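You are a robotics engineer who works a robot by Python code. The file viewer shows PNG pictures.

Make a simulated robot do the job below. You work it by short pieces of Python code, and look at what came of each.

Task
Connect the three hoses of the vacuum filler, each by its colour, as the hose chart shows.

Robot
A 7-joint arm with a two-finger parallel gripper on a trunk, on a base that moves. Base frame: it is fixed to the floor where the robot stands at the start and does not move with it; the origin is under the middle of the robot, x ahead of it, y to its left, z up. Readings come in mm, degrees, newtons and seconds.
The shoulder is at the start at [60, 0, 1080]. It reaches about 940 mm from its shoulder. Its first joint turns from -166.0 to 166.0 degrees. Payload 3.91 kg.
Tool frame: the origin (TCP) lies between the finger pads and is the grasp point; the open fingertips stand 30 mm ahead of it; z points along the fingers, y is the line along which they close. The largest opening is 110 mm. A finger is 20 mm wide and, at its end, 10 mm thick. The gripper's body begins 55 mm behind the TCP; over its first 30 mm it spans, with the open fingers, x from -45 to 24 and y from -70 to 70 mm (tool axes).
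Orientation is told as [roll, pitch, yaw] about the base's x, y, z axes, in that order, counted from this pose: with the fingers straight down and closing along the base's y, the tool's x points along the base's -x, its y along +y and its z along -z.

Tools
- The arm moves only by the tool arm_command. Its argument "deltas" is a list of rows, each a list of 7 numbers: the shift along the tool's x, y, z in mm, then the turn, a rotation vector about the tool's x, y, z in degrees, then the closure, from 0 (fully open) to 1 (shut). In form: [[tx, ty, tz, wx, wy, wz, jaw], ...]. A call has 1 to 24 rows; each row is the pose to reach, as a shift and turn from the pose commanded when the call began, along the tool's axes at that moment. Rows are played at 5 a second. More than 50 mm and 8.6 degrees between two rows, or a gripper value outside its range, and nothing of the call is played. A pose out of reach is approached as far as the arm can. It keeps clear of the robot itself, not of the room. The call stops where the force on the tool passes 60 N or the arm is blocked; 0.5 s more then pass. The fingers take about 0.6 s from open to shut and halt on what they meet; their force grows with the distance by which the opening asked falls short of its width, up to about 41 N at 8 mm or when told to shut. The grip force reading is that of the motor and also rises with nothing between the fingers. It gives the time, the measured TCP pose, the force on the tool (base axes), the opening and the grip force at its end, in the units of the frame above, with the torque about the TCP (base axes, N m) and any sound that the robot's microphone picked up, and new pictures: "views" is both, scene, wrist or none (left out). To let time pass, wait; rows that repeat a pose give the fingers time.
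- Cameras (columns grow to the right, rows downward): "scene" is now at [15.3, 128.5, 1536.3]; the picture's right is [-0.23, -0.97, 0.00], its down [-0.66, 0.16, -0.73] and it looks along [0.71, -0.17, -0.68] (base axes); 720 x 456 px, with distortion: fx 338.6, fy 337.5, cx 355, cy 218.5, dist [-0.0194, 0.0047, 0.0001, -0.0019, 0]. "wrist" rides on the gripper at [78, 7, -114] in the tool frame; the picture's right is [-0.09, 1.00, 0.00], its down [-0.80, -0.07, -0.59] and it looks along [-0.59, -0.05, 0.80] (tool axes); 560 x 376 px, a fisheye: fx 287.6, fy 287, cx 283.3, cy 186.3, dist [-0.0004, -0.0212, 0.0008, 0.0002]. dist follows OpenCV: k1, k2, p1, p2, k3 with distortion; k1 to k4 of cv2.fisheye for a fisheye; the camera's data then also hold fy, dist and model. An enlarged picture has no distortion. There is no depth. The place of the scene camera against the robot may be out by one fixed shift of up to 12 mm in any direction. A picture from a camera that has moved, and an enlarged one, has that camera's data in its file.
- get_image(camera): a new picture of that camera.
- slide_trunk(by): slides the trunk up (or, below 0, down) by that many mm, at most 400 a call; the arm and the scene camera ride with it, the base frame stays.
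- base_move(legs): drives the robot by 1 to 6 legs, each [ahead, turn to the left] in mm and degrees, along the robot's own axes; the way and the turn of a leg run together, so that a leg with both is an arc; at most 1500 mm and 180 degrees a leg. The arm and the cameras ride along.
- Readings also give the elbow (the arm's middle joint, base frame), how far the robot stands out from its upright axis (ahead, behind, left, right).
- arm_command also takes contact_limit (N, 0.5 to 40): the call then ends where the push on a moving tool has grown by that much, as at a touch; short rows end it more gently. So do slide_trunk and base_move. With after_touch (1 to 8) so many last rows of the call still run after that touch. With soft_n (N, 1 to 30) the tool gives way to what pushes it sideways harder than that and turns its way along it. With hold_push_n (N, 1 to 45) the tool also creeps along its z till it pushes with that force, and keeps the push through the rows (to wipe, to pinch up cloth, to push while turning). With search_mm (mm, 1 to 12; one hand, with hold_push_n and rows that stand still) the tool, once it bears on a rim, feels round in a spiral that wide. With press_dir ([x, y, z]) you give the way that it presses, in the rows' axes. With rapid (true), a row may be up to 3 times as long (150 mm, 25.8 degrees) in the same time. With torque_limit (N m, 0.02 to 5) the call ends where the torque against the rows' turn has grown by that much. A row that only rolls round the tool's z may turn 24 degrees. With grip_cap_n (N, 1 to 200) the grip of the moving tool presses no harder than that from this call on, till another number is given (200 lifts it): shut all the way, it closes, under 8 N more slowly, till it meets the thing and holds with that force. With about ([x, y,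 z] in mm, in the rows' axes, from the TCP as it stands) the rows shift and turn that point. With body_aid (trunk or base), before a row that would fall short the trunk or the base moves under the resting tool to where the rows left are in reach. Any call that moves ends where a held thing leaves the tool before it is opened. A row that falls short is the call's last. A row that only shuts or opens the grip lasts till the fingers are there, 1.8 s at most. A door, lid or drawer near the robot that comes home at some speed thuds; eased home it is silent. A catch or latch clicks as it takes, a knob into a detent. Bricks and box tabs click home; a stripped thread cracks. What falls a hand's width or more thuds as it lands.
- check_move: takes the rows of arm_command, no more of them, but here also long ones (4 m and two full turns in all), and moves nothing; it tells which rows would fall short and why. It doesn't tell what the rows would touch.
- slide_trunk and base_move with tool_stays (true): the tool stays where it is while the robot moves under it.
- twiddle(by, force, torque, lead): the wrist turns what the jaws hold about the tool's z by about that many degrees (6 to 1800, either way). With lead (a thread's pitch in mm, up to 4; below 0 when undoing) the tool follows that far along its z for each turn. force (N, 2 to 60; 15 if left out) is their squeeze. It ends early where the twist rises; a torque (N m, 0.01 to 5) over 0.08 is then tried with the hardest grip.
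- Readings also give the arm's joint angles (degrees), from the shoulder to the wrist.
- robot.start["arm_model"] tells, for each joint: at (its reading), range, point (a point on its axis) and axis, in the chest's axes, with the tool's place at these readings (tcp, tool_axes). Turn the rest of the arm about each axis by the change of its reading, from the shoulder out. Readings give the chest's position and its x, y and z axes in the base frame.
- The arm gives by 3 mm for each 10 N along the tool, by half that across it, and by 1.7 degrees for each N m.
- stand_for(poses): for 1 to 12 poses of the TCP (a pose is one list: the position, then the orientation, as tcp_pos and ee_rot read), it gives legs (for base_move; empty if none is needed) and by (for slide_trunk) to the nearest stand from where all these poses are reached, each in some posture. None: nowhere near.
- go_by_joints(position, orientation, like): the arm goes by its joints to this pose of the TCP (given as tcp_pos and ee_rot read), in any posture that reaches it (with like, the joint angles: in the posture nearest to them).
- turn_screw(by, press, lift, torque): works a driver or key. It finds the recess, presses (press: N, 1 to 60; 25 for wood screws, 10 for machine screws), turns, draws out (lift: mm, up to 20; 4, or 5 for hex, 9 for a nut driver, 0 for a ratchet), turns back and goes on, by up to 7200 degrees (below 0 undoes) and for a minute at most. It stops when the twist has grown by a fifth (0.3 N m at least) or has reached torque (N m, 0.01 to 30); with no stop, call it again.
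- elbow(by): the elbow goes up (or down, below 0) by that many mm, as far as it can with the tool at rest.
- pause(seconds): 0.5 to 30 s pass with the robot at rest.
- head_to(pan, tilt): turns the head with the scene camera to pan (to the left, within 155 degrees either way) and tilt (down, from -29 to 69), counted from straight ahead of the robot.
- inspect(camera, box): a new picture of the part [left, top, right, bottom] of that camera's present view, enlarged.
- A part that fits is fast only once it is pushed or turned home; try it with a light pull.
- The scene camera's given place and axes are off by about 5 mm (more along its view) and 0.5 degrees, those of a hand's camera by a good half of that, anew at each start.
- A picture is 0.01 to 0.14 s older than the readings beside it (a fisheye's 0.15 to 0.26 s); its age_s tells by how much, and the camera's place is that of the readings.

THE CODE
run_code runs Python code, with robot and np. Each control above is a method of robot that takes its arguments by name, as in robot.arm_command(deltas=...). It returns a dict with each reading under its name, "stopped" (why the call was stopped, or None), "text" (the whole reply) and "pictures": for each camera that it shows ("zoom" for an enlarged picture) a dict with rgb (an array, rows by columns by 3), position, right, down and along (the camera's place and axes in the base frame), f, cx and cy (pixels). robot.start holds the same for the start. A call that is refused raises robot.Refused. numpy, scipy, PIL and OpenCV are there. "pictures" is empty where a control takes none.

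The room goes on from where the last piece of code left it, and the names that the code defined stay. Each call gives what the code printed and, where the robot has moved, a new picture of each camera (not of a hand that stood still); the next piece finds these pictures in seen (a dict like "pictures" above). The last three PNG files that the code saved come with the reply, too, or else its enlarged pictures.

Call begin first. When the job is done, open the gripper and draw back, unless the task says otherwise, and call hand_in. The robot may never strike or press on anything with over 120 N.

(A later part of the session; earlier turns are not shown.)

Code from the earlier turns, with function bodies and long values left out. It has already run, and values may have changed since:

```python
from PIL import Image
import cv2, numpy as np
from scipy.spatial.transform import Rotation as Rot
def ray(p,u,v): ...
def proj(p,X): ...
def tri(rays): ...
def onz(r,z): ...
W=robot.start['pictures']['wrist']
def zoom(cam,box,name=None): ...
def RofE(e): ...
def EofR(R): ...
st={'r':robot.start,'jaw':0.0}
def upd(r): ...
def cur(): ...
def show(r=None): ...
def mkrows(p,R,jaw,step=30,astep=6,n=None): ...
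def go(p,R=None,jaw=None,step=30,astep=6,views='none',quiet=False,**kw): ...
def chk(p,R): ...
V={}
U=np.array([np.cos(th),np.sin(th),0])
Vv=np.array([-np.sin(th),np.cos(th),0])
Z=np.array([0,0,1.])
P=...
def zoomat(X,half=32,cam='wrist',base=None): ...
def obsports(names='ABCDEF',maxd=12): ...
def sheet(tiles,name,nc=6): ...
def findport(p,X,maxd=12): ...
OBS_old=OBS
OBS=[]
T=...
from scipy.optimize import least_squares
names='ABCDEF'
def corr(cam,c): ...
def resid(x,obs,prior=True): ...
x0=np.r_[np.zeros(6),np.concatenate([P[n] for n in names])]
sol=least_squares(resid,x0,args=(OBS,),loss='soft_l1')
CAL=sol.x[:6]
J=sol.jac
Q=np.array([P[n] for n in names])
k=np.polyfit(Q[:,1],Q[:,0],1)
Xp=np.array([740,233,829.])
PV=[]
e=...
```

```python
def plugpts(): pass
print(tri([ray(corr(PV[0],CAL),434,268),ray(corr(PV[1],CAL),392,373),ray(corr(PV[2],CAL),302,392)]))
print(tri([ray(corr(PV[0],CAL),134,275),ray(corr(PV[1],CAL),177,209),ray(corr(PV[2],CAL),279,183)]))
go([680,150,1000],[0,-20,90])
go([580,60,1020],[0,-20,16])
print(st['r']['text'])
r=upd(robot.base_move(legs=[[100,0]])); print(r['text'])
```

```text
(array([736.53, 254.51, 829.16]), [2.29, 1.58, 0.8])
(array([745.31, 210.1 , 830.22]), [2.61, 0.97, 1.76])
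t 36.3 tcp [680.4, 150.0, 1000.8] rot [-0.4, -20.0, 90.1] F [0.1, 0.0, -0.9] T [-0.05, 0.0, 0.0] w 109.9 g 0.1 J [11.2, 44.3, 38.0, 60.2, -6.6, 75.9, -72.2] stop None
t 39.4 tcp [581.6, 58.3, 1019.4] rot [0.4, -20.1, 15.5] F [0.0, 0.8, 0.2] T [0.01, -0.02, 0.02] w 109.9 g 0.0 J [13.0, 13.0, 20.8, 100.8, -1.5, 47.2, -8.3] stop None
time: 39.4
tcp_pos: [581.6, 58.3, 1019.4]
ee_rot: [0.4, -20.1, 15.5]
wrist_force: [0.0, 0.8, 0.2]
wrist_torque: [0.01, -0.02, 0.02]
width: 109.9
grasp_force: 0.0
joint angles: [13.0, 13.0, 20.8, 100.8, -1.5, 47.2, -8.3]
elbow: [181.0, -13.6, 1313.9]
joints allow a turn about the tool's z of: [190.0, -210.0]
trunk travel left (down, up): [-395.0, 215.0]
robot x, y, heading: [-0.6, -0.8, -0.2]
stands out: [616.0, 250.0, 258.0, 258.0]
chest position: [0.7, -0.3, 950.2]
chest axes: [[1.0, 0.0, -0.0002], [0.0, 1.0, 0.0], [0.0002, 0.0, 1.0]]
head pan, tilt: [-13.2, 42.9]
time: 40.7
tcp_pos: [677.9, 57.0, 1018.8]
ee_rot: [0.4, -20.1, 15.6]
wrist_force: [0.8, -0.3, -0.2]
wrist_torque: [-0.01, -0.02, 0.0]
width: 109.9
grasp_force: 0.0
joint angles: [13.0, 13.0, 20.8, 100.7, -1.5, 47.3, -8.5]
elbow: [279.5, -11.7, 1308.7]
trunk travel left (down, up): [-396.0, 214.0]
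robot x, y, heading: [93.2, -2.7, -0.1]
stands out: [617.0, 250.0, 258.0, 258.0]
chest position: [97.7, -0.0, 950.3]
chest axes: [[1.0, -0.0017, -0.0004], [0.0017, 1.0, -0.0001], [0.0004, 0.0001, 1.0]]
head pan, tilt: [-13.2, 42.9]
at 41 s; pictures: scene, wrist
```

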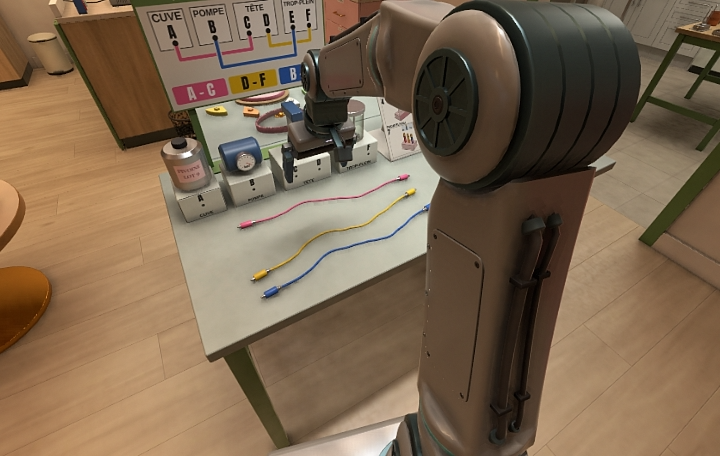

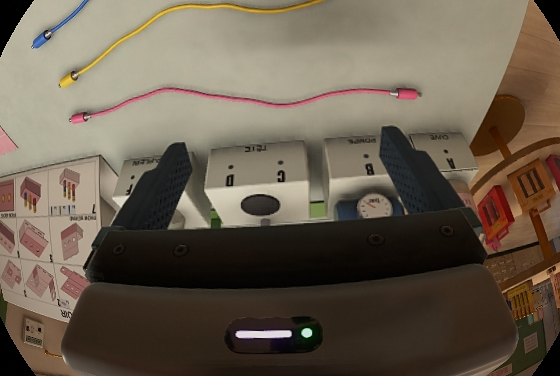

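```python
def cmask(rgb,col):
    x=cv2.GaussianBlur(rgb,(0,0),1.0).astype(float); R,G,B=x[...,0],x[...,1],x[...,2]; s=R+G+B+12
    if col=='pink': m=((R-G)/s>0.17)&((B-G)/s>-0.03)
    elif col=='yellow': m=((G-B)/s>0.17)&(R>G)&(R+G+B>70)
    else: m=((B-R)/s>0.2)&(B>38)
    return cv2.morphologyEx(m.astype(np.uint8),cv2.MORPH_OPEN,np.ones((5,5),np.uint8))
def axis_of(yaw,pit=0): 
    y,p=np.radians([yaw,pit]); return np.array([np.cos(y)*np.cos(p),np.sin(y)*np.cos(p),np.sin(p)])
def circ(c,a,r,n=48):
    e1=np.cross(a,[0,0,1.]); e1/=np.linalg.norm(e1); e2=np.cross(a,e1); t=np.linspace(0,2*np.pi,n,endpoint=False)
    return c+r*(np.outer(np.cos(t),e1)+np.outer(np.sin(t),e2))
GEO=dict(r=7.2,L=26.,pin=9.,pr=2.7)
def barrel_pts(c,a,r=None,L=None):
    r=r or GEO['r'];L=L or GEO['L']
    return np.vstack([circ(c+a*L/2,a,r-1.2),circ(c+a*(L/2-1.8),a,r),circ(c-a*(L/2-0.5),a,r),circ(c-a*L/2,a,r-0.5)])
from scipy.spatial import ConvexHull
def sdist(pts,uv):
    eq=ConvexHull(uv).equations
    return (pts@eq[:,:2].T+eq[:,2]).max(1)
def contour(p,col,X):
    m=cmask(p['rgb'],col); n,lab,stt,cen=cv2.connectedComponentsWithStats(m)
    uv=proj(p,X)[0]; s=p['f']/np.linalg.norm(X-p['position'])
    c=[i for i in range(1,n) if stt[i,4]>80*s*s]
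    i=min(c,key=lambda i:np.hypot(*(cen[i]-uv)))
    cs,_=cv2.findContours((lab==i).astype(np.uint8),cv2.RETR_EXTERNAL,cv2.CHAIN_APPROX_NONE)
    c=max(cs,key=len)[:,0].astype(float)
    keep=sdist(c,c)>-1.5
    return c[keep][::2]
def overlay(p,c,a,name=None,extra=()):
    im=p['rgb'].copy()
    for pts,colr in [(barrel_pts(c,a),(0,255,0)),(np.vstack([circ(c+a*GEO['L']/2,a,GEO['pr']),circ(c+a*(GEO['L']/2+GEO['pin']-1.5),a,GEO['pr']),circ(c+a*(GEO['L']/2+GEO['pin']),a,GEO['pr']-1.3)]),(0,255,255))]:
        uv=proj(p,pts); h=uv[ConvexHull(uv).vertices]
        cv2.polylines(im,[np.round(h*16).astype(np.int32)],True,colr,1,cv2.LINE_AA,4)
    for X in extra:
        u,v=proj(p,X)[0]; cv2.drawMarker(im,(int(round(u)),int(round(v))),(255,255,255),0,14,1)
    if name: Image.fromarray(im).save(name)
    return im
Xp=np.array([740.5,234.5,829.6])
PC=[corr(p,CAL) for p in PV]
cts=[contour(p,'pink',Xp) for p in PC]
def f(x):
    out=[]
    for i,(p,ct) in enumerate(zip(PC,cts)):
        uv=proj(p,barrel_pts(x[:3],axis_of(x[3],x[4]),x[5],x[6]))+x[7+2*i:9+2*i]
        out.append(sdist(ct,uv))
    return np.r_[np.concatenate(out),x[7:]*0.3]
s=least_squares(f,np.r_[Xp,101,0,7.2,26,np.zeros(6)],loss='soft_l1'); print(s.x,np.std(s.fun))
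sheet([overlay(p,s.x[:3],axis_of(*s.x[3:5])) for p in PC],'t.png',3)
```

```text
[ 724.17  236.28  824.16  105.77    4.2     7.31   25.1   -50.81   91.36 -103.48   62.98 -104.39    2.08] 3.1168981873071737
at 41 s; pictures: t.png
```

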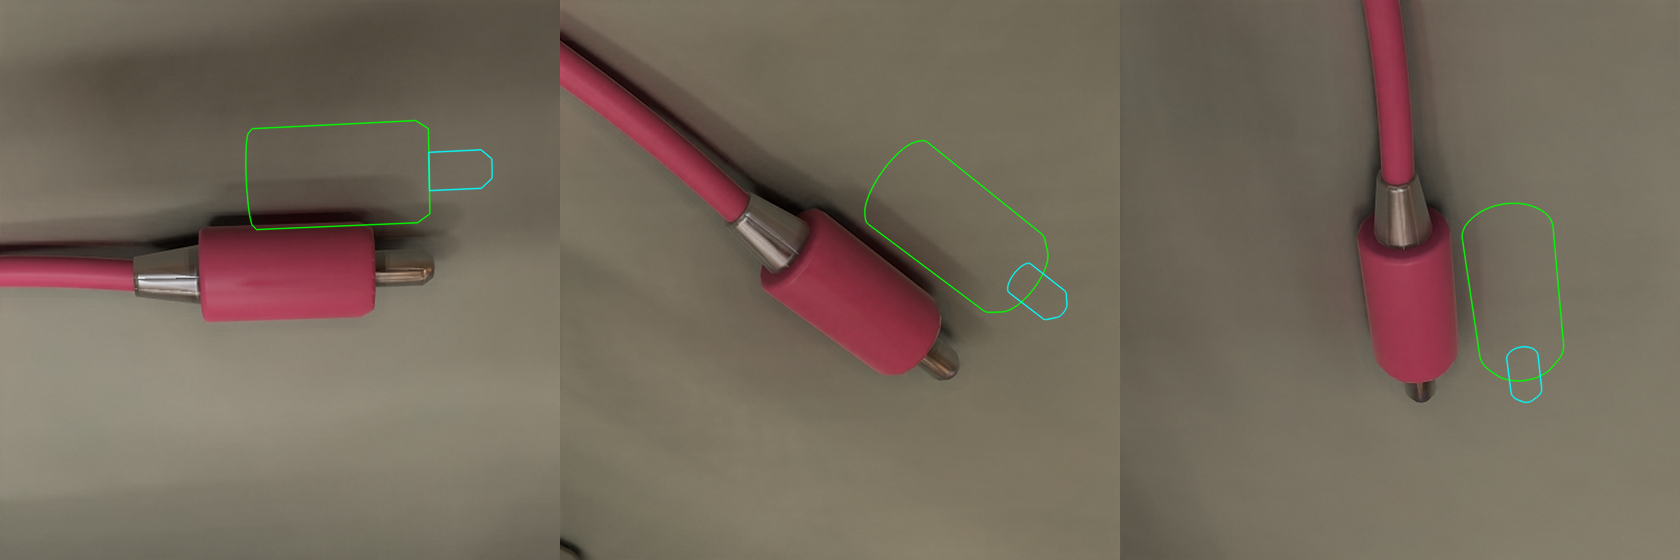

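```python
def rob(e,k=1.5): return np.sign(e)*np.sqrt(2*k*k*(np.sqrt(1+(e/k)**2)-1))
def f(x):
    out=[]
    for i,(p,ct) in enumerate(zip(PC,cts)):
        uv=proj(p,barrel_pts(x[:3],axis_of(x[3],x[4]),x[5],x[6]))+x[7+2*i:9+2*i]
        out.append(rob(sdist(ct,uv)))
    return np.r_[np.concatenate(out),x[7:]*0.8]
s=least_squares(f,np.r_[Xp,101,0,7.2,26,np.zeros(6)]); print(s.x,np.std(s.fun))
ims=[]
for p,ct in zip(PC,cts):
    im=overlay(p,s.x[:3],axis_of(*s.x[3:5]))
    for q in ct.astype(int): im[q[1],q[0]]=(255,255,255)
    ims.append(im)
sheet(ims,'t.png',3)
```

```text
[740.2  232.88 829.54 102.09  -1.01   7.14  25.85  -9.72 -13.07  -4.63   7.57 -10.8    4.39] 2.0296454708354177
at 41 s; pictures: t.png
```

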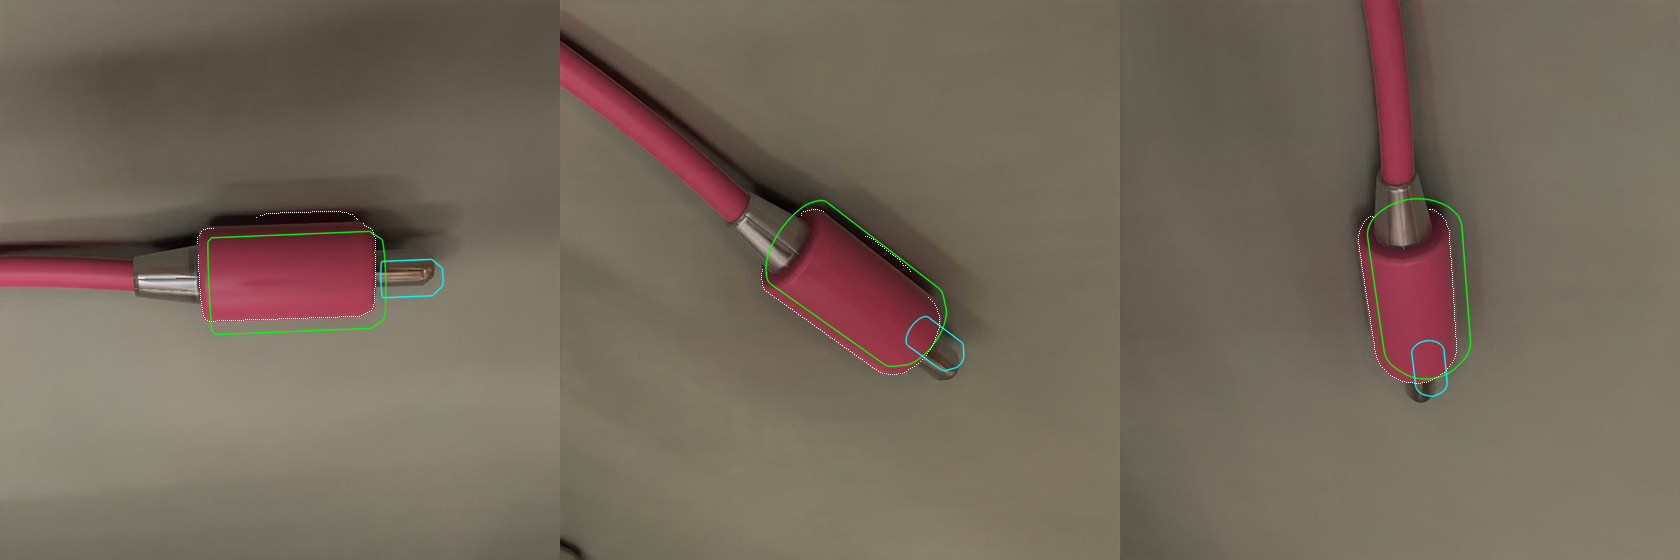

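```python
GEO.update(r=7.1,L=26.)
PIT=24.
aT=np.array([-np.cos(np.radians(PIT)),0,np.sin(np.radians(PIT))])
CB=np.array([0,0,27.7])+2*aT
def jaw_for(w): return float(1-w/110.)
def contour(p,col,X,frac=0.45):
    m=cmask(p['rgb'],col)
    uv=proj(p,X)[0]; s=p['f']/np.linalg.norm(X-p['position'])
    def pick(m):
        n,lab,stt,cen=cv2.connectedComponentsWithStats(m)
        c=[i for i in range(1,n) if stt[i,4]>60*s*s]
        def dd(i):
            yy,xx=np.nonzero(lab==i); return np.hypot(*(cen[i]-uv))
        return lab==min(c,key=dd)
    k=pick(m); br=cv2.GaussianBlur(p['rgb'],(0,0),1.0).max(2)
    m=cv2.morphologyEx((k&(br>frac*np.median(br[k]))).astype(np.uint8),cv2.MORPH_OPEN,np.ones((5,5),np.uint8))
    k=pick(m)
    cs,_=cv2.findContours(k.astype(np.uint8),cv2.RETR_EXTERNAL,cv2.CHAIN_APPROX_NONE)
    c=max(cs,key=len)[:,0].astype(float)
    return c[sdist(c,c)>-1.5][::2]
def fit_table(col,X,yaw,zc,name='t.png',half=50):
    p=corr(zoomat(np.array(X,float),half=half),CAL); ct=contour(p,col,np.array(X,float))
    c0=onz(ray(p,*((ct.max(0)+ct.min(0))/2)),zc)
    s=least_squares(lambda x:rob(sdist(ct,proj(p,barrel_pts(np.r_[x[:2],zc],axis_of(x[2]))))),np.r_[c0[:2],yaw])
    c=np.r_[s.x[:2],zc]
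    im=overlay(p,c,axis_of(s.x[2]))
    for q in ct.astype(int): im[q[1],q[0]]=(255,255,255)
    Image.fromarray(im).save(name)
    tp,R=cur()
    print('plug',c,'yaw',round(s.x[2],2),'rms',round(np.std(s.fun),2),'in tool',R.T@(c-tp),'axis',R.T@axis_of(s.x[2]))
    return c,s.x[2],p
def grasp_pose(c,yaw):
    R=RofE([0,-PIT,yaw]); return np.array(c)-R@CB,R
ZC=829.5
Xp=np.array([740.2,232.9,ZC]); yaw=102
g,R=grasp_pose(Xp,yaw)
go(g+Z*110-U*30,R,jaw=jaw_for(44))
go(g+Z*35,R)
Xp,yaw,p=fit_table('pink',Xp,yaw,ZC)
```

```text
t 44.4 tcp [714.6, 211.7, 965.3] rot [0.1, -24.0, 102.0] F [0.2, 0.1, -0.5] T [0.01, 0.0, -0.03] w 43.8 g 0.0 J [11.9, 40.9, 42.1, 75.8, -2.6, 67.4, -79.8] stop None
t 45.5 tcp [743.5, 221.4, 890.5] rot [0.1, -24.0, 102.0] F [0.0, -0.1, 0.4] T [-0.04, 0.01, 0.0] w 43.8 g 0.1 J [8.6, 49.2, 39.4, 72.9, -5.5, 62.4, -80.9] stop None
plug [743.59 232.43 829.5 ] yaw 101.85 rms 0.73 in tool [14.97 -2.48 60.1 ] axis [-0.91 -0.    0.41]
at 45 s; pictures: scene, wrist, t.png
```

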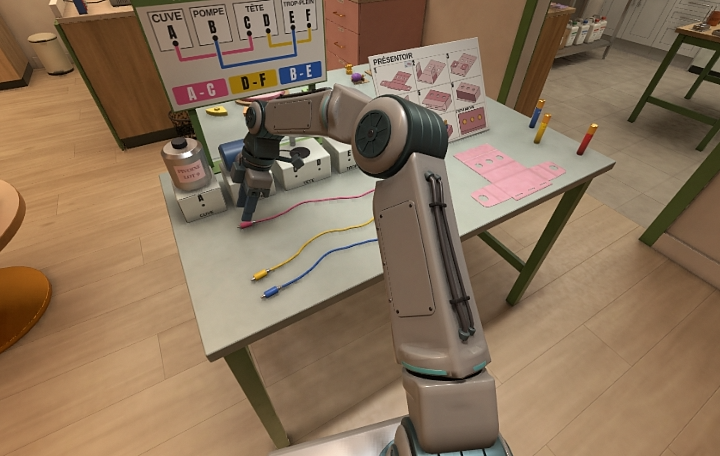

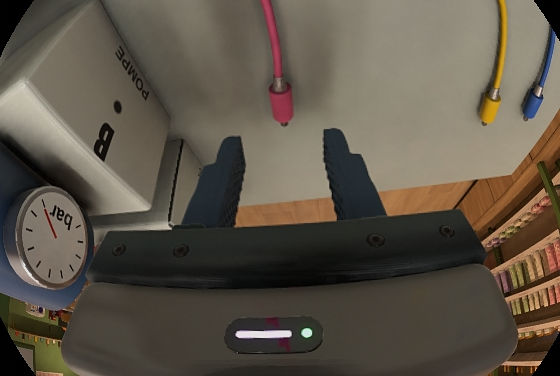

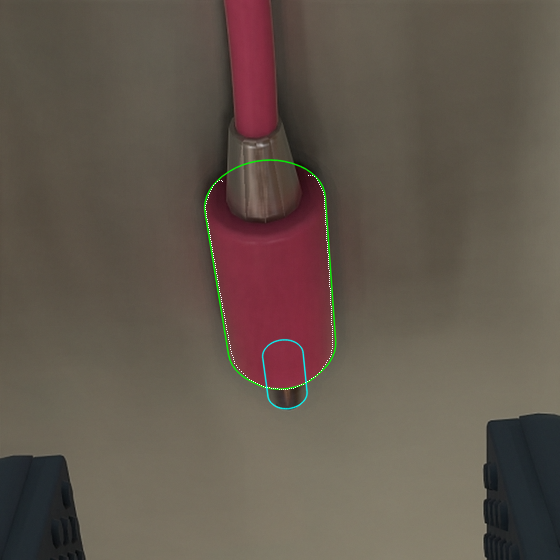

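```python
X,e=tri([ray(V['a'],267,179),ray(seen['wrist'],51,238)]); print('gauge',X,X@U,X@Vv,e)
g,R=grasp_pose(Xp,yaw); print('rail end u', (g+R@np.array([0,-70,-55]))@U)
go(g+Z*10,R,contact_limit=6)
r=go(g-Z*5,R,step=1.0,contact_limit=2.5)
print(r['text'])
```

```text
gauge [852.71 211.86 932.85] 878.0719439776313 -31.38216422832367 [1.44, 1.44]
rail end u 846.0847172591456
t 47.0 tcp [747.6, 219.8, 864.2] rot [0.1, -24.0, 102.0] F [0.4, 0.1, -0.4] T [0.02, 0.05, -0.01] w 43.8 g 0.1 J [8.5, 51.4, 38.7, 73.4, -6.1, 60.0, -81.7] stop None
t 50.4 tcp [744.8, 217.1, 851.7] rot [-0.3, -23.8, 101.7] F [0.2, -0.2, 1.0] T [-0.03, 0.01, 0.02] w 43.9 g 0.4 J [8.6, 51.7, 38.3, 75.1, -6.4, 57.6, -81.6] stop stopped in row 15: the force on the tool changed by as much as was asked; the commanded pose now lies on the row's line, as far along as the tool got
time: 50.4
tcp_pos: [744.8, 217.1, 851.7]
ee_rot: [-0.3, -23.8, 101.7]
wrist_force: [0.2, -0.2, 1.0]
wrist_torque: [-0.03, 0.01, 0.02]
width: 43.9
grasp_force: 0.4
joint angles: [8.6, 51.7, 38.3, 75.1, -6.4, 57.6, -81.6]
elbow: [473.4, -23.7, 1161.7]
joints allow a turn about the tool's z of: [290.0, -120.0]
trunk travel left (down, up): [-396.0, 214.0]
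robot x, y, heading: [93.2, -2.7, -0.1]
stands out: [718.0, 250.0, 258.0, 258.0]
chest position: [97.4, -0.0, 950.3]
chest axes: [[1.0, -0.0016, 0.0], [0.0016, 1.0, -0.0001], [0.0, 0.0001, 1.0]]
head pan, tilt: [-13.2, 42.9]
stopped in row 15: the force on the tool changed by as much as was asked; the commanded pose now lies on the row's line, as far along as the tool got
at 50 s; pictures: scene, wrist
```

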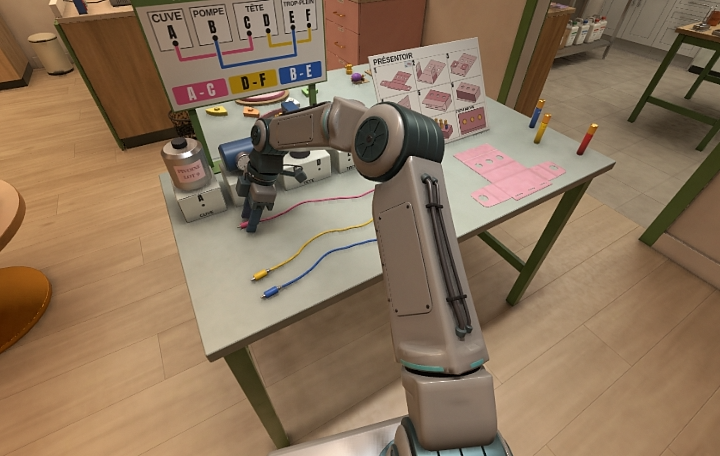

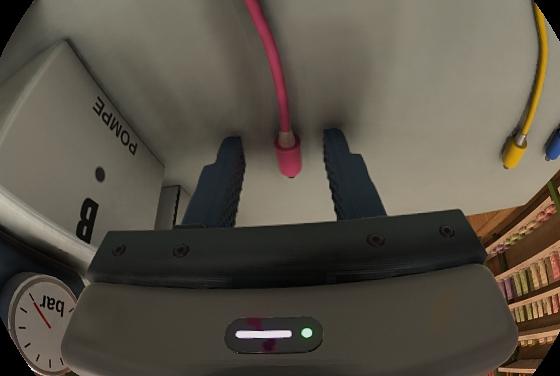

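```python
ZC=827.6
def rel(d,jaw=None,n=1,hold=0,views='none',quiet=False,w=(0,0,0),**kw):
    # shift in base axes from the commanded pose
    if jaw is None: jaw=st['jaw']
    st['jaw']=jaw
    R=cur()[1]; t=R.T@np.array(d,float); ww=R.T@np.array(w,float)
    rows=[[float(x) for x in [*(t*i/n),*(ww*i/n),jaw]] for i in range(1,n+1)]
    rows+= [rows[-1]]*hold
    r=upd(robot.arm_command(deltas=rows,views=views,**kw))
    if not quiet: show(r)
    return r
rel([0,0,3]); c,y,p=fit_table('pink',Xp,yaw,ZC)
for d in [[0,0,0],[1,0,0],[1,0,0],[-1,0,0],[-1,0,0],[0,2,0],[0,-2,0]]:
    rel(d); c,y,p=fit_table('pink',Xp,yaw,ZC)
```

```text
t 51.0 tcp [745.8, 217.0, 856.8] rot [-0.4, -23.9, 101.7] F [0.3, 0.2, 0.0] T [0.02, -0.01, 0.04] w 44.1 g 0.0 J [8.7, 51.4, 38.4, 75.0, -6.3, 57.9, -81.5] stop None
plug [741.49 235.39 827.6 ] yaw 102.31 rms 1.88 in tool [-5.43  0.73 34.34] axis [-0.91  0.01  0.41]
t 51.3 tcp [745.8, 217.0, 856.8] rot [-0.4, -23.9, 101.7] F [-0.5, 0.2, 1.0] T [0.02, -0.01, -0.02] w 44.1 g 0.0 J [8.7, 51.4, 38.4, 75.0, -6.3, 57.9, -81.5] stop None
plug [741.71 233.6  827.6 ] yaw 102.26 rms 1.79 in tool [-3.79  0.88 33.61] axis [-0.91  0.01  0.41]
t 51.8 tcp [746.6, 218.7, 855.0] rot [-0.4, -23.9, 101.7] F [0.0, -0.8, 0.3] T [-0.03, -0.03, 0.0] w 44.1 g 0.2 J [8.6, 51.5, 38.3, 74.7, -6.3, 58.1, -81.5] stop None
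plug [742.24 234.83 827.6 ] yaw 102.24 rms 1.89 in tool [-4.15  1.22 31.8 ] axis [-0.91  0.01  0.41]
t 52.1 tcp [746.5, 218.8, 855.0] rot [-0.4, -23.9, 101.7] F [0.6, 0.0, -0.1] T [0.03, 0.0, 0.01] w 44.1 g 0.1 J [8.6, 51.5, 38.3, 74.7, -6.4, 58.1, -81.6] stop None
plug [741.09 235.18 827.6 ] yaw 102.44 rms 1.81 in tool [-4.57  2.2  31.98] axis [-0.91  0.02  0.41]
t 52.4 tcp [746.5, 218.7, 855.0] rot [-0.4, -23.9, 101.7] F [0.3, 0.3, -0.4] T [0.04, 0.01, 0.01] w 44.1 g 0.1 J [8.6, 51.5, 38.3, 74.7, -6.3, 58.0, -81.6] stop None
plug [741.07 235.17 827.6 ] yaw 102.25 rms 1.87 in tool [-4.65  2.2  32.01] axis [-0.91  0.01  0.41]
t 52.9 tcp [746.4, 216.5, 855.3] rot [-0.4, -23.9, 101.7] F [-0.4, -0.2, -0.1] T [0.0, 0.01, 0.0] w 44.1 g 0.0 J [8.8, 51.4, 38.4, 75.1, -6.3, 57.8, -81.6] stop None
plug [739.89 233.91 827.6 ] yaw 102.24 rms 1.87 in tool [-5.57  3.07 32.75] axis [-0.91  0.01  0.41]
t 53.5 tcp [744.9, 219.3, 854.7] rot [-0.4, -23.9, 101.7] F [0.6, 0.5, 0.2] T [0.01, -0.02, 0.01] w 44.1 g 0.1 J [8.4, 51.4, 38.3, 75.0, -6.3, 57.9, -81.3] stop None
plug [742.11 233.93 827.6 ] yaw 102.66 rms 1.8 in tool [-2.63 -0.02 30.81] axis [-0.91  0.02  0.4 ]
t 53.9 tcp [744.5, 218.5, 855.1] rot [-0.4, -23.9, 101.7] F [0.6, -0.2, 0.3] T [0.01, 0.0, -0.01] w 44.1 g 0.1 J [8.7, 51.3, 38.4, 75.2, -6.3, 57.7, -81.5] stop None
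plug [741.45 235.61 827.6 ] yaw 102.2 rms 2.12 in tool [-4.75 -0.26 32.18] axis [-0.91  0.01  0.41]
at 54 s; pictures: scene, wrist, t.png
```

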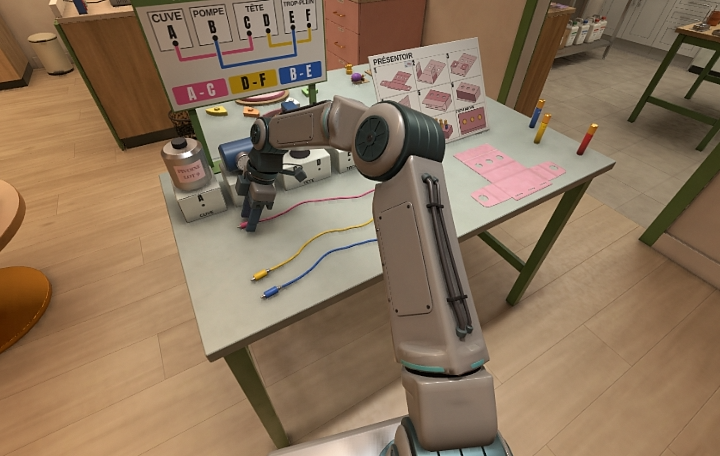

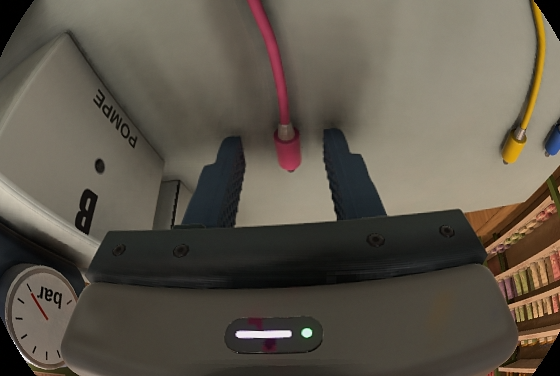

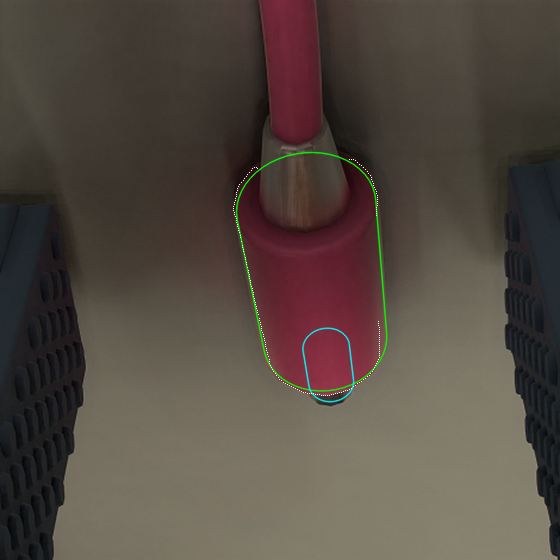

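```python
M=[]
for o in OBS+OBS_old:
    tp,R=o['pose']; c=o['cam']
    M.append(np.r_[R.T@(c['position']-tp),R.T@c['right'],R.T@c['down'],R.T@c['along']])
M=np.array(M); np.set_printoptions(precision=3); print(M.mean(0)); print(M.std(0)); print(M[:10,:3])
print({k:v for k,v in p.items() if k!='rgb'})
for i in range(3):
    r=upd(robot.pause(seconds=0.5)); b=robot.get_image(camera='wrist'); print(r['tcp_pos'],b.get('tcp_pos'),b['pictures']['wrist']['position'],b['text'][:200])
```

```text
[  77.994    7.355 -112.369   -0.088    0.996   -0.      -0.801   -0.071   -0.595   -0.593   -0.052    0.804]
[0.6   0.875 0.935 0.001 0.    0.001 0.001 0.001 0.001 0.001 0.002 0.001]
[[  77.922    5.816 -112.968]
 [  77.922    5.816 -112.968]
 [  77.922    5.816 -112.968]
 [  77.922    5.816 -112.968]
 [  77.865    7.811 -112.966]
 [  77.865    7.811 -112.966]
 [  77.865    7.811 -112.966]
 [  77.865    7.811 -112.966]
 [  78.01     7.816 -112.742]
 [  78.01     7.816 -112.742]]
{'position': array([761.841, 101.683, 928.753]), 'right': array([-0.994, -0.11 ,  0.023]), 'down': array([-0.034,  0.491,  0.871]), 'along': array([-0.107,  0.864, -0.491]), 'f': 1545.5, 'cx': 286.9, 'cy': 479.1, 'age_s': 0.204}
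[744.4, 218.8, 855.1] None [761.7 102.8 927.2] taken
[744.4, 218.8, 855.1] None [761.7 102.8 927.2] taken
[744.4, 218.7, 855.0] None [761.7 102.8 927.1] taken
at 55 s; pictures: scene, wrist
```

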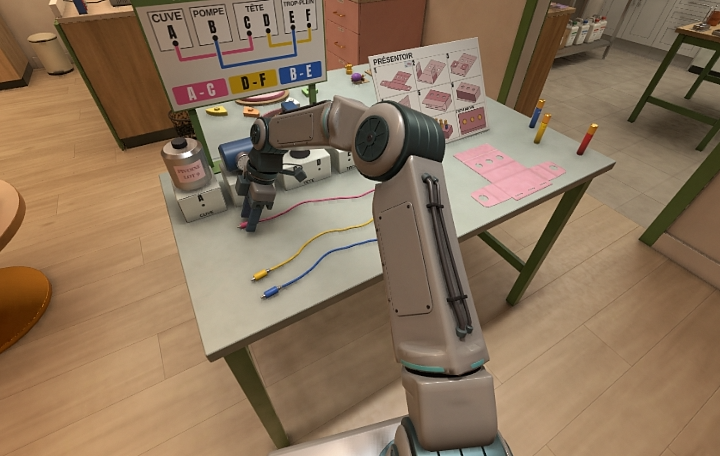

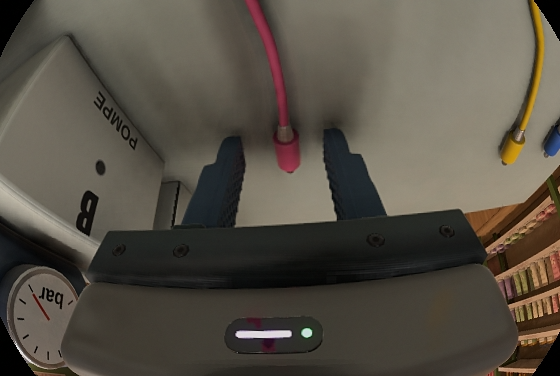

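```python
m=M.mean(0); Mc=np.stack([m[3:6],m[6:9],m[9:12]],1); u_,_,vt=np.linalg.svd(Mc); Mc=u_@vt
CAMT=corr(dict(position=m[:3],right=Mc[:,0],down=Mc[:,1],along=Mc[:,2]),CAL); print(CAMT)
def settle(t=0.5):
    return upd(robot.pause(seconds=t))
def toworld(p,pose=None):
    tp,R=pose or cur(); q=dict(p)
    q['position']=tp+R@CAMT['position']
    for k in('right','down','along'): q[k]=R@CAMT[k]
    return q
def wzoom(X,half=50):
    base=toworld({k:v for k,v in W.items()})
    return toworld(zoomat(np.array(X,float),half=half,base=base))
def fit_table(col,X,yaw,zc,name='t.png',half=50):
    p=wzoom(X,half); ct=contour(p,col,np.array(X,float))
    c0=onz(ray(p,*((ct.max(0)+ct.min(0))/2)),zc)
    s=least_squares(lambda x:rob(sdist(ct,proj(p,barrel_pts(np.r_[x[:2],zc],axis_of(x[2]))))),np.r_[c0[:2],yaw])
    c=np.r_[s.x[:2],zc]
    im=overlay(p,c,axis_of(s.x[2]))
    for q in ct.astype(int): im[q[1],q[0]]=(255,255,255)
    Image.fromarray(im).save(name)
    tp,R=cur()
    print('plug',c,'yaw',round(s.x[2],2),'rms',round(np.std(s.fun),2),'in tool',R.T@(c-tp),'axis',R.T@axis_of(s.x[2]))
    return c,s.x[2],p
settle()
c,y,p=fit_table('pink',Xp,yaw,cur()[0][2]-27.4)
g,R=grasp_pose(c,y); d=g-cur()[0]; print(d); d[2]=-2.2
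rel(d,n=2,hold=2); settle()
c,y,p0=fit_table('pink',Xp,yaw,cur()[0][2]-25.2,'t0.png')
rel([0,0,0],jaw=jaw_for(22),hold=2)
rel([0,0,0],jaw=1.0,hold=6,grip_cap_n=12); settle()
p1=wzoom(c); Image.fromarray(p1['rgb']).save('t1.png')
```

```text
{'position': array([  78.216,    7.39 , -114.164]), 'right': array([-0.093,  0.996,  0.01 ]), 'down': array([-0.798, -0.068, -0.599]), 'along': array([-0.596, -0.063,  0.8  ])}
plug [740.083 236.222 827.7  ] yaw 102.01 rms 2.01 in tool [-5.296  0.92  32.311] axis [-0.914  0.008  0.405]
[-1.556  4.446 -2.095]
t 56.8 tcp [743.6, 223.3, 852.9] rot [-0.4, -23.9, 101.7] F [0.8, 0.6, -1.1] T [0.01, 0.01, 0.02] w 44.1 g 0.0 J [8.3, 51.4, 38.3, 75.5, -6.4, 57.3, -81.2] stop None
plug [740.538 236.629 827.7  ] yaw 102.64 rms 2.17 in tool [-2.38   0.475 28.616] axis [-0.914  0.019  0.405]
t 58.3 tcp [743.6, 223.3, 852.7] rot [-0.4, -23.9, 101.7] F [0.8, 0.2, -0.2] T [-0.01, 0.02, -0.03] w 21.9 g 0.1 J [8.3, 51.4, 38.3, 75.4, -6.4, 57.3, -81.2] stop None
t 60.7 tcp [743.6, 221.7, 852.7] rot [-0.4, -23.9, 101.7] F [-0.6, -0.2, 0.3] T [0.02, -0.02, 0.0] w 12.9 g 10.3 J [8.4, 51.3, 38.3, 75.6, -6.3, 57.2, -81.2] stop None
at 61 s; pictures: scene, wrist, t.png, t0.png, t1.png
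```

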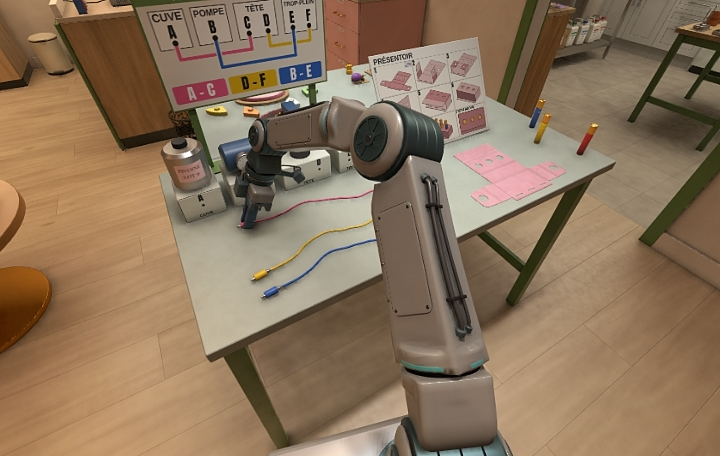

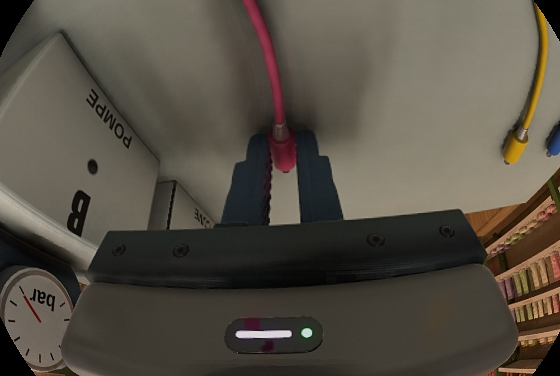

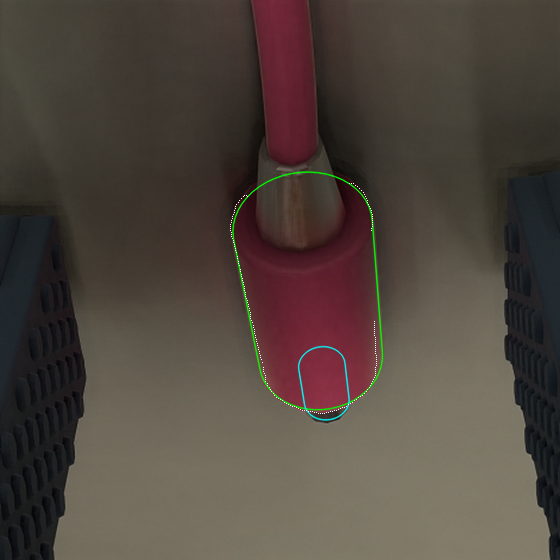

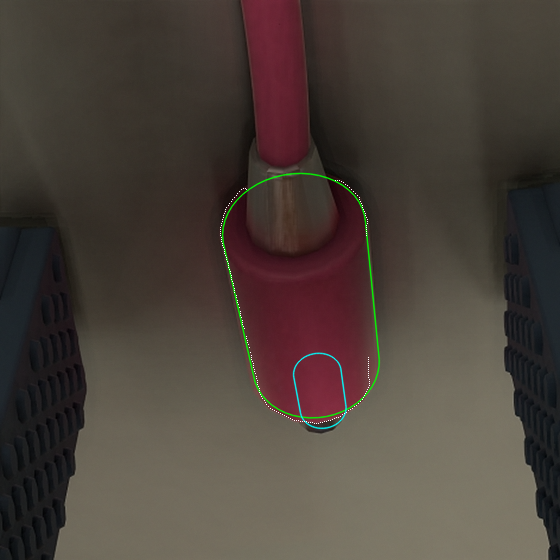

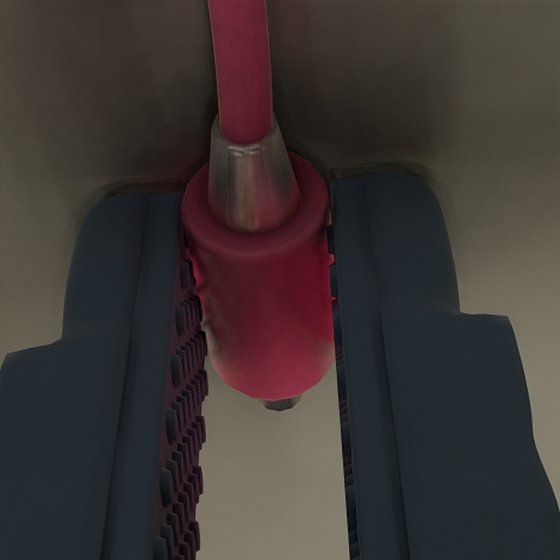

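```python
HB=[234,110,334,210]
def hz(name=None,box=HB):
    p=zoom('wrist',box,name); q=dict(p); q.update(CAMT); return q   # in tool frame
h0=hz()
rel([0,0,0],jaw=1.0,hold=3,grip_cap_n=200); settle(); h1=hz()
rel([0,0,40],n=6,hold=1); settle(); h2=hz()
sheet([h['rgb'] for h in(h0,h1,h2)],'t.png',3)
```

```text
t 62.1 tcp [743.6, 221.7, 852.8] rot [-0.4, -23.9, 101.7] F [-0.4, -0.7, 0.6] T [0.01, 0.03, -0.01] w 12.5 g 35.0 J [8.3, 51.3, 38.3, 75.6, -6.3, 57.2, -81.2] stop None
t 64.2 tcp [743.5, 222.3, 892.5] rot [-0.4, -23.9, 101.7] F [-0.1, -0.2, -0.8] T [0.01, -0.01, 0.02] w 12.5 g 34.9 J [8.5, 48.6, 39.2, 73.6, -5.4, 61.6, -80.3] stop None
at 65 s; pictures: scene, wrist, t.png
```

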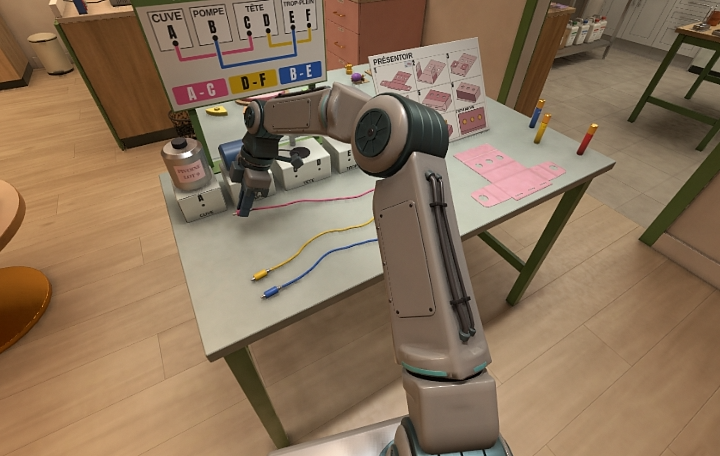

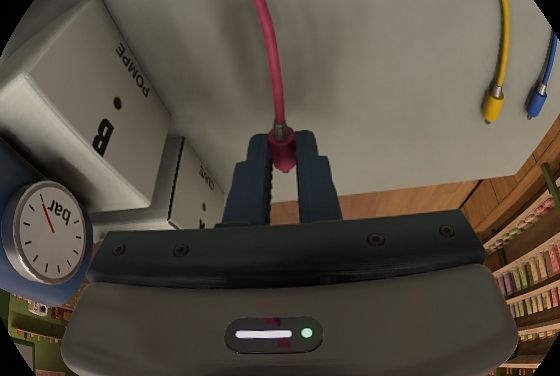

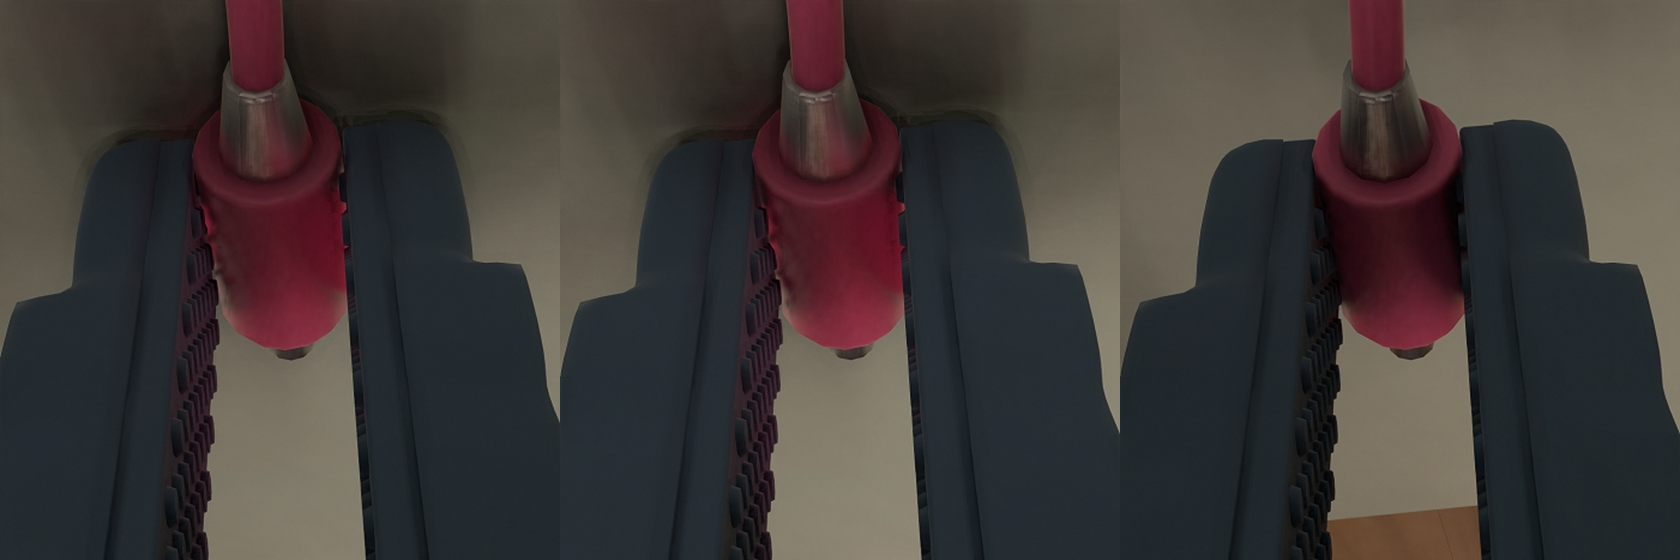

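```python
def overlayT(h,cT,aTv,extra=()):
    return overlay(h,np.array(cT,float),np.array(aTv,float),extra=extra)
cT=np.array([-2.4,0.3,28.6])
im=overlayT(h2,cT,aT); Image.fromarray(im).save('t.png')
tp,R=cur(); sc=robot.get_image(camera='scene')['pictures']['scene']
zoom('scene',[205,185,300,245],'s.png')
YAW=15.3; U=axis_of(YAW); Vv=axis_of(YAW+90)
Rin=RofE([0,-PIT,YAW])
def tip_T(): return cT+aT*(13+9)
def tcp_for(tipW,R): return np.array(tipW)-R@tip_T()
go(tp-U*25+Z*20+Vv*20,[0,-PIT,90],step=15)
go(tcp_for(P['A']-U*60+Z*15,Rin),Rin,step=15,astep=5); settle(); show()
```

```text
t 65.9 tcp [713.3, 234.1, 914.1] rot [0.3, -24.1, 90.1] F [-0.6, 0.5, -0.2] T [0.02, 0.0, 0.02] w 12.5 g 35.0 J [8.8, 41.1, 38.2, 83.1, -1.7, 54.1, -69.3] stop None
t 69.3 tcp [708.5, 300.9, 898.5] rot [0.0, -24.2, 15.3] F [0.7, -0.1, -0.8] T [-0.01, 0.03, 0.03] w 12.5 g 34.9 J [-33.4, 32.2, -3.6, 92.0, -8.1, 32.6, 21.2] stop None
t 69.8 tcp [708.3, 301.0, 898.6] rot [0.0, -24.2, 15.4] F [-0.8, -0.5, -0.2] T [0.0, 0.01, 0.01] w 12.5 g 35.5 J [-33.4, 32.2, -3.6, 92.1, -8.1, 32.6, 21.1] stop None
at 70 s; pictures: scene, wrist, t.png, s.png
```

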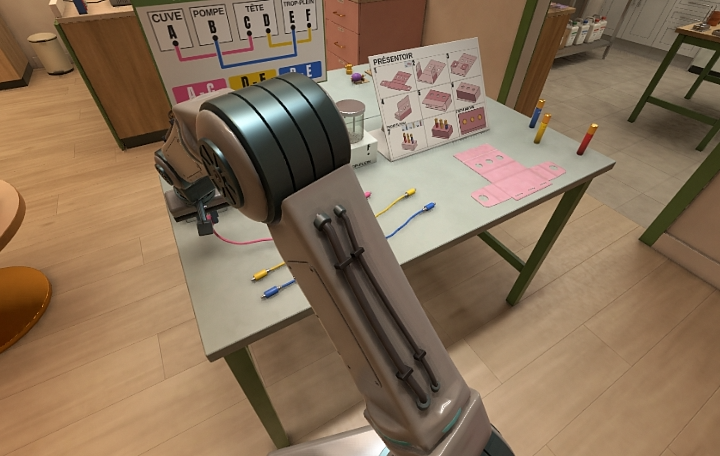

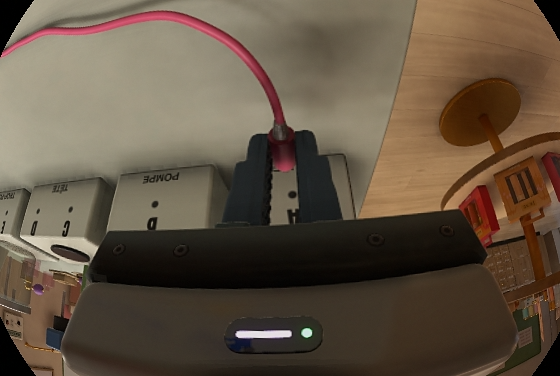

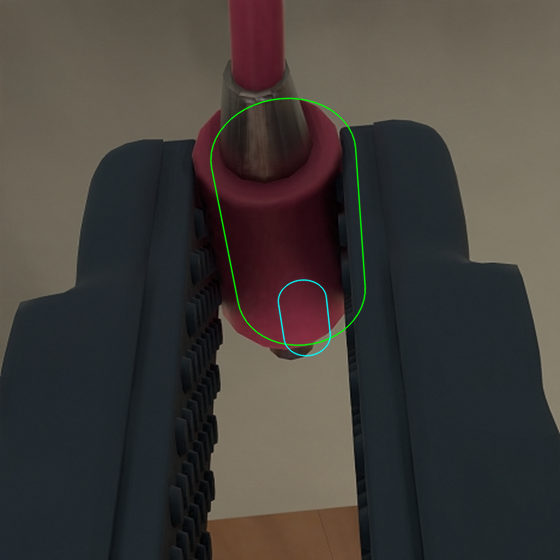

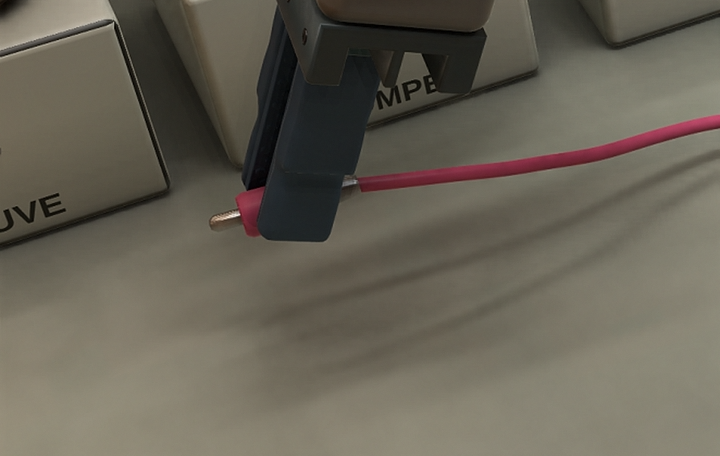

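```python
CAMT['position']=CAMT['position']+np.array([0,2.0,0])
cT=np.array([-2.7,0.3,28.7])
FACE={}
def look(n,faceu=None,name='t.png',maxd=8,box=HB):
    h=hz(box=box); pw=toworld(h); tp,R=cur()
    tip=tp+R@tip_T()
    b=findport(pw,P[n],maxd)
    im=overlayT(h,cT,aT)
    out=None
    if b:
        o,d=ray(pw,b[1],b[2]); fu=faceu if faceu is not None else P[n]@U
        X=o+d*(fu-o@U)/(d@U)
        cv2.drawMarker(im,(int(b[1]),int(b[2])),(0,255,0),0,14,1)
        e=X-tip; out=np.array([e@U,e@Vv,e[2]]); 
        print('port',n,X,'size',np.round(b[3:],2),'err u,v,z',out,'tip u',round(tip@U,2))
        st['X']=X
    else: print('port not found')
    Image.fromarray(im).save(name)
    return out
print({n:round(P[n]@U,1) for n in names})
e=look('A',name='t0.png',box=[234,130,334,230])
P['A']=st['X']
rel(U*(e[0]-25)+Vv*e[1]+Z*e[2],n=4,hold=1); settle()
e=look('A',name='t1.png')
```

```text
{'A': np.float64(857.1), 'B': np.float64(856.3), 'C': np.float64(858.8), 'D': np.float64(857.4), 'E': np.float64(855.5), 'F': np.float64(857.2)}
port not found
Traceback (most recent call last):
  File "code20", line 23, in <module>
    P['A']=st['X']
           ~~^^^^^
KeyError: 'X'
at 70 s; pictures: t0.png
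```

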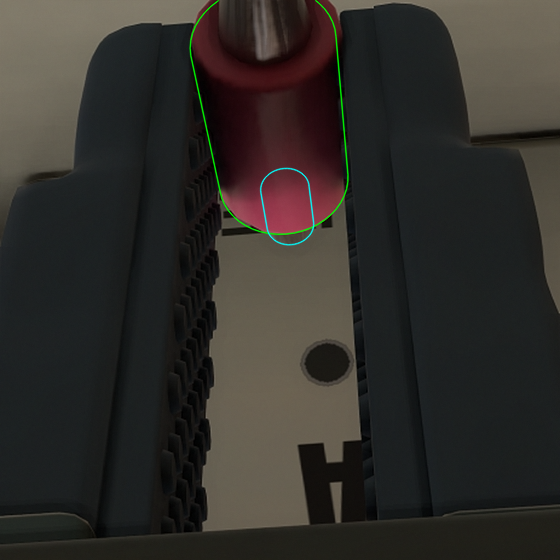

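```python
def findport(p,X,maxd=12):
    g=cv2.GaussianBlur(cv2.cvtColor(p['rgb'],cv2.COLOR_RGB2GRAY),(0,0),1.2).astype(float)
    uv=proj(p,X)[0]; s=p['f']/np.linalg.norm(X-p['position'])
    c_=[]
    for thr in range(20,130,5):
        cs,_=cv2.findContours((g<thr).astype(np.uint8),cv2.RETR_LIST,cv2.CHAIN_APPROX_NONE)
        for c in cs:
            if len(c)<40: continue
            (cx,cy),(a,b),an=cv2.fitEllipse(c); ar=cv2.contourArea(c)
            if ar<=0 or a*b<=0: continue
            fill=ar/(np.pi*a*b/4); big=max(a,b)/s; d=np.hypot(cx-uv[0],cy-uv[1])/s
            if 0.98<fill<1.01 and 5.5<big<10 and d<maxd and min(a,b)/max(a,b)>0.6: c_.append((d,cx,cy,big,min(a,b)/s))
    return tuple(np.median(c_,0)) if c_ else None
e=look('A',name='t0.png',box=[234,130,334,230])
P['A']=st['X']
rel(U*(e[0]-25)+Vv*e[1]+Z*e[2],n=4,hold=1); settle()
e=look('A',name='t1.png')
```

```text
port A [798.931 327.571 860.928] size [6.59 5.7 ] err u,v,z [ 58.203   1.351 -12.677] tip u 798.85
t 71.2 tcp [740.6, 310.7, 887.3] rot [0.0, -24.2, 15.4] F [-0.4, -0.5, -0.7] T [-0.01, 0.03, 0.02] w 12.5 g 34.9 J [-31.9, 37.7, -2.8, 84.5, -7.4, 34.5, 19.6] stop None
port A [798.783 328.11  861.581] size [6.85 5.86] err u,v,z [24.708  1.121 -0.825] tip u 832.34
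at 72 s; pictures: scene, wrist, t0.png, t1.png
```

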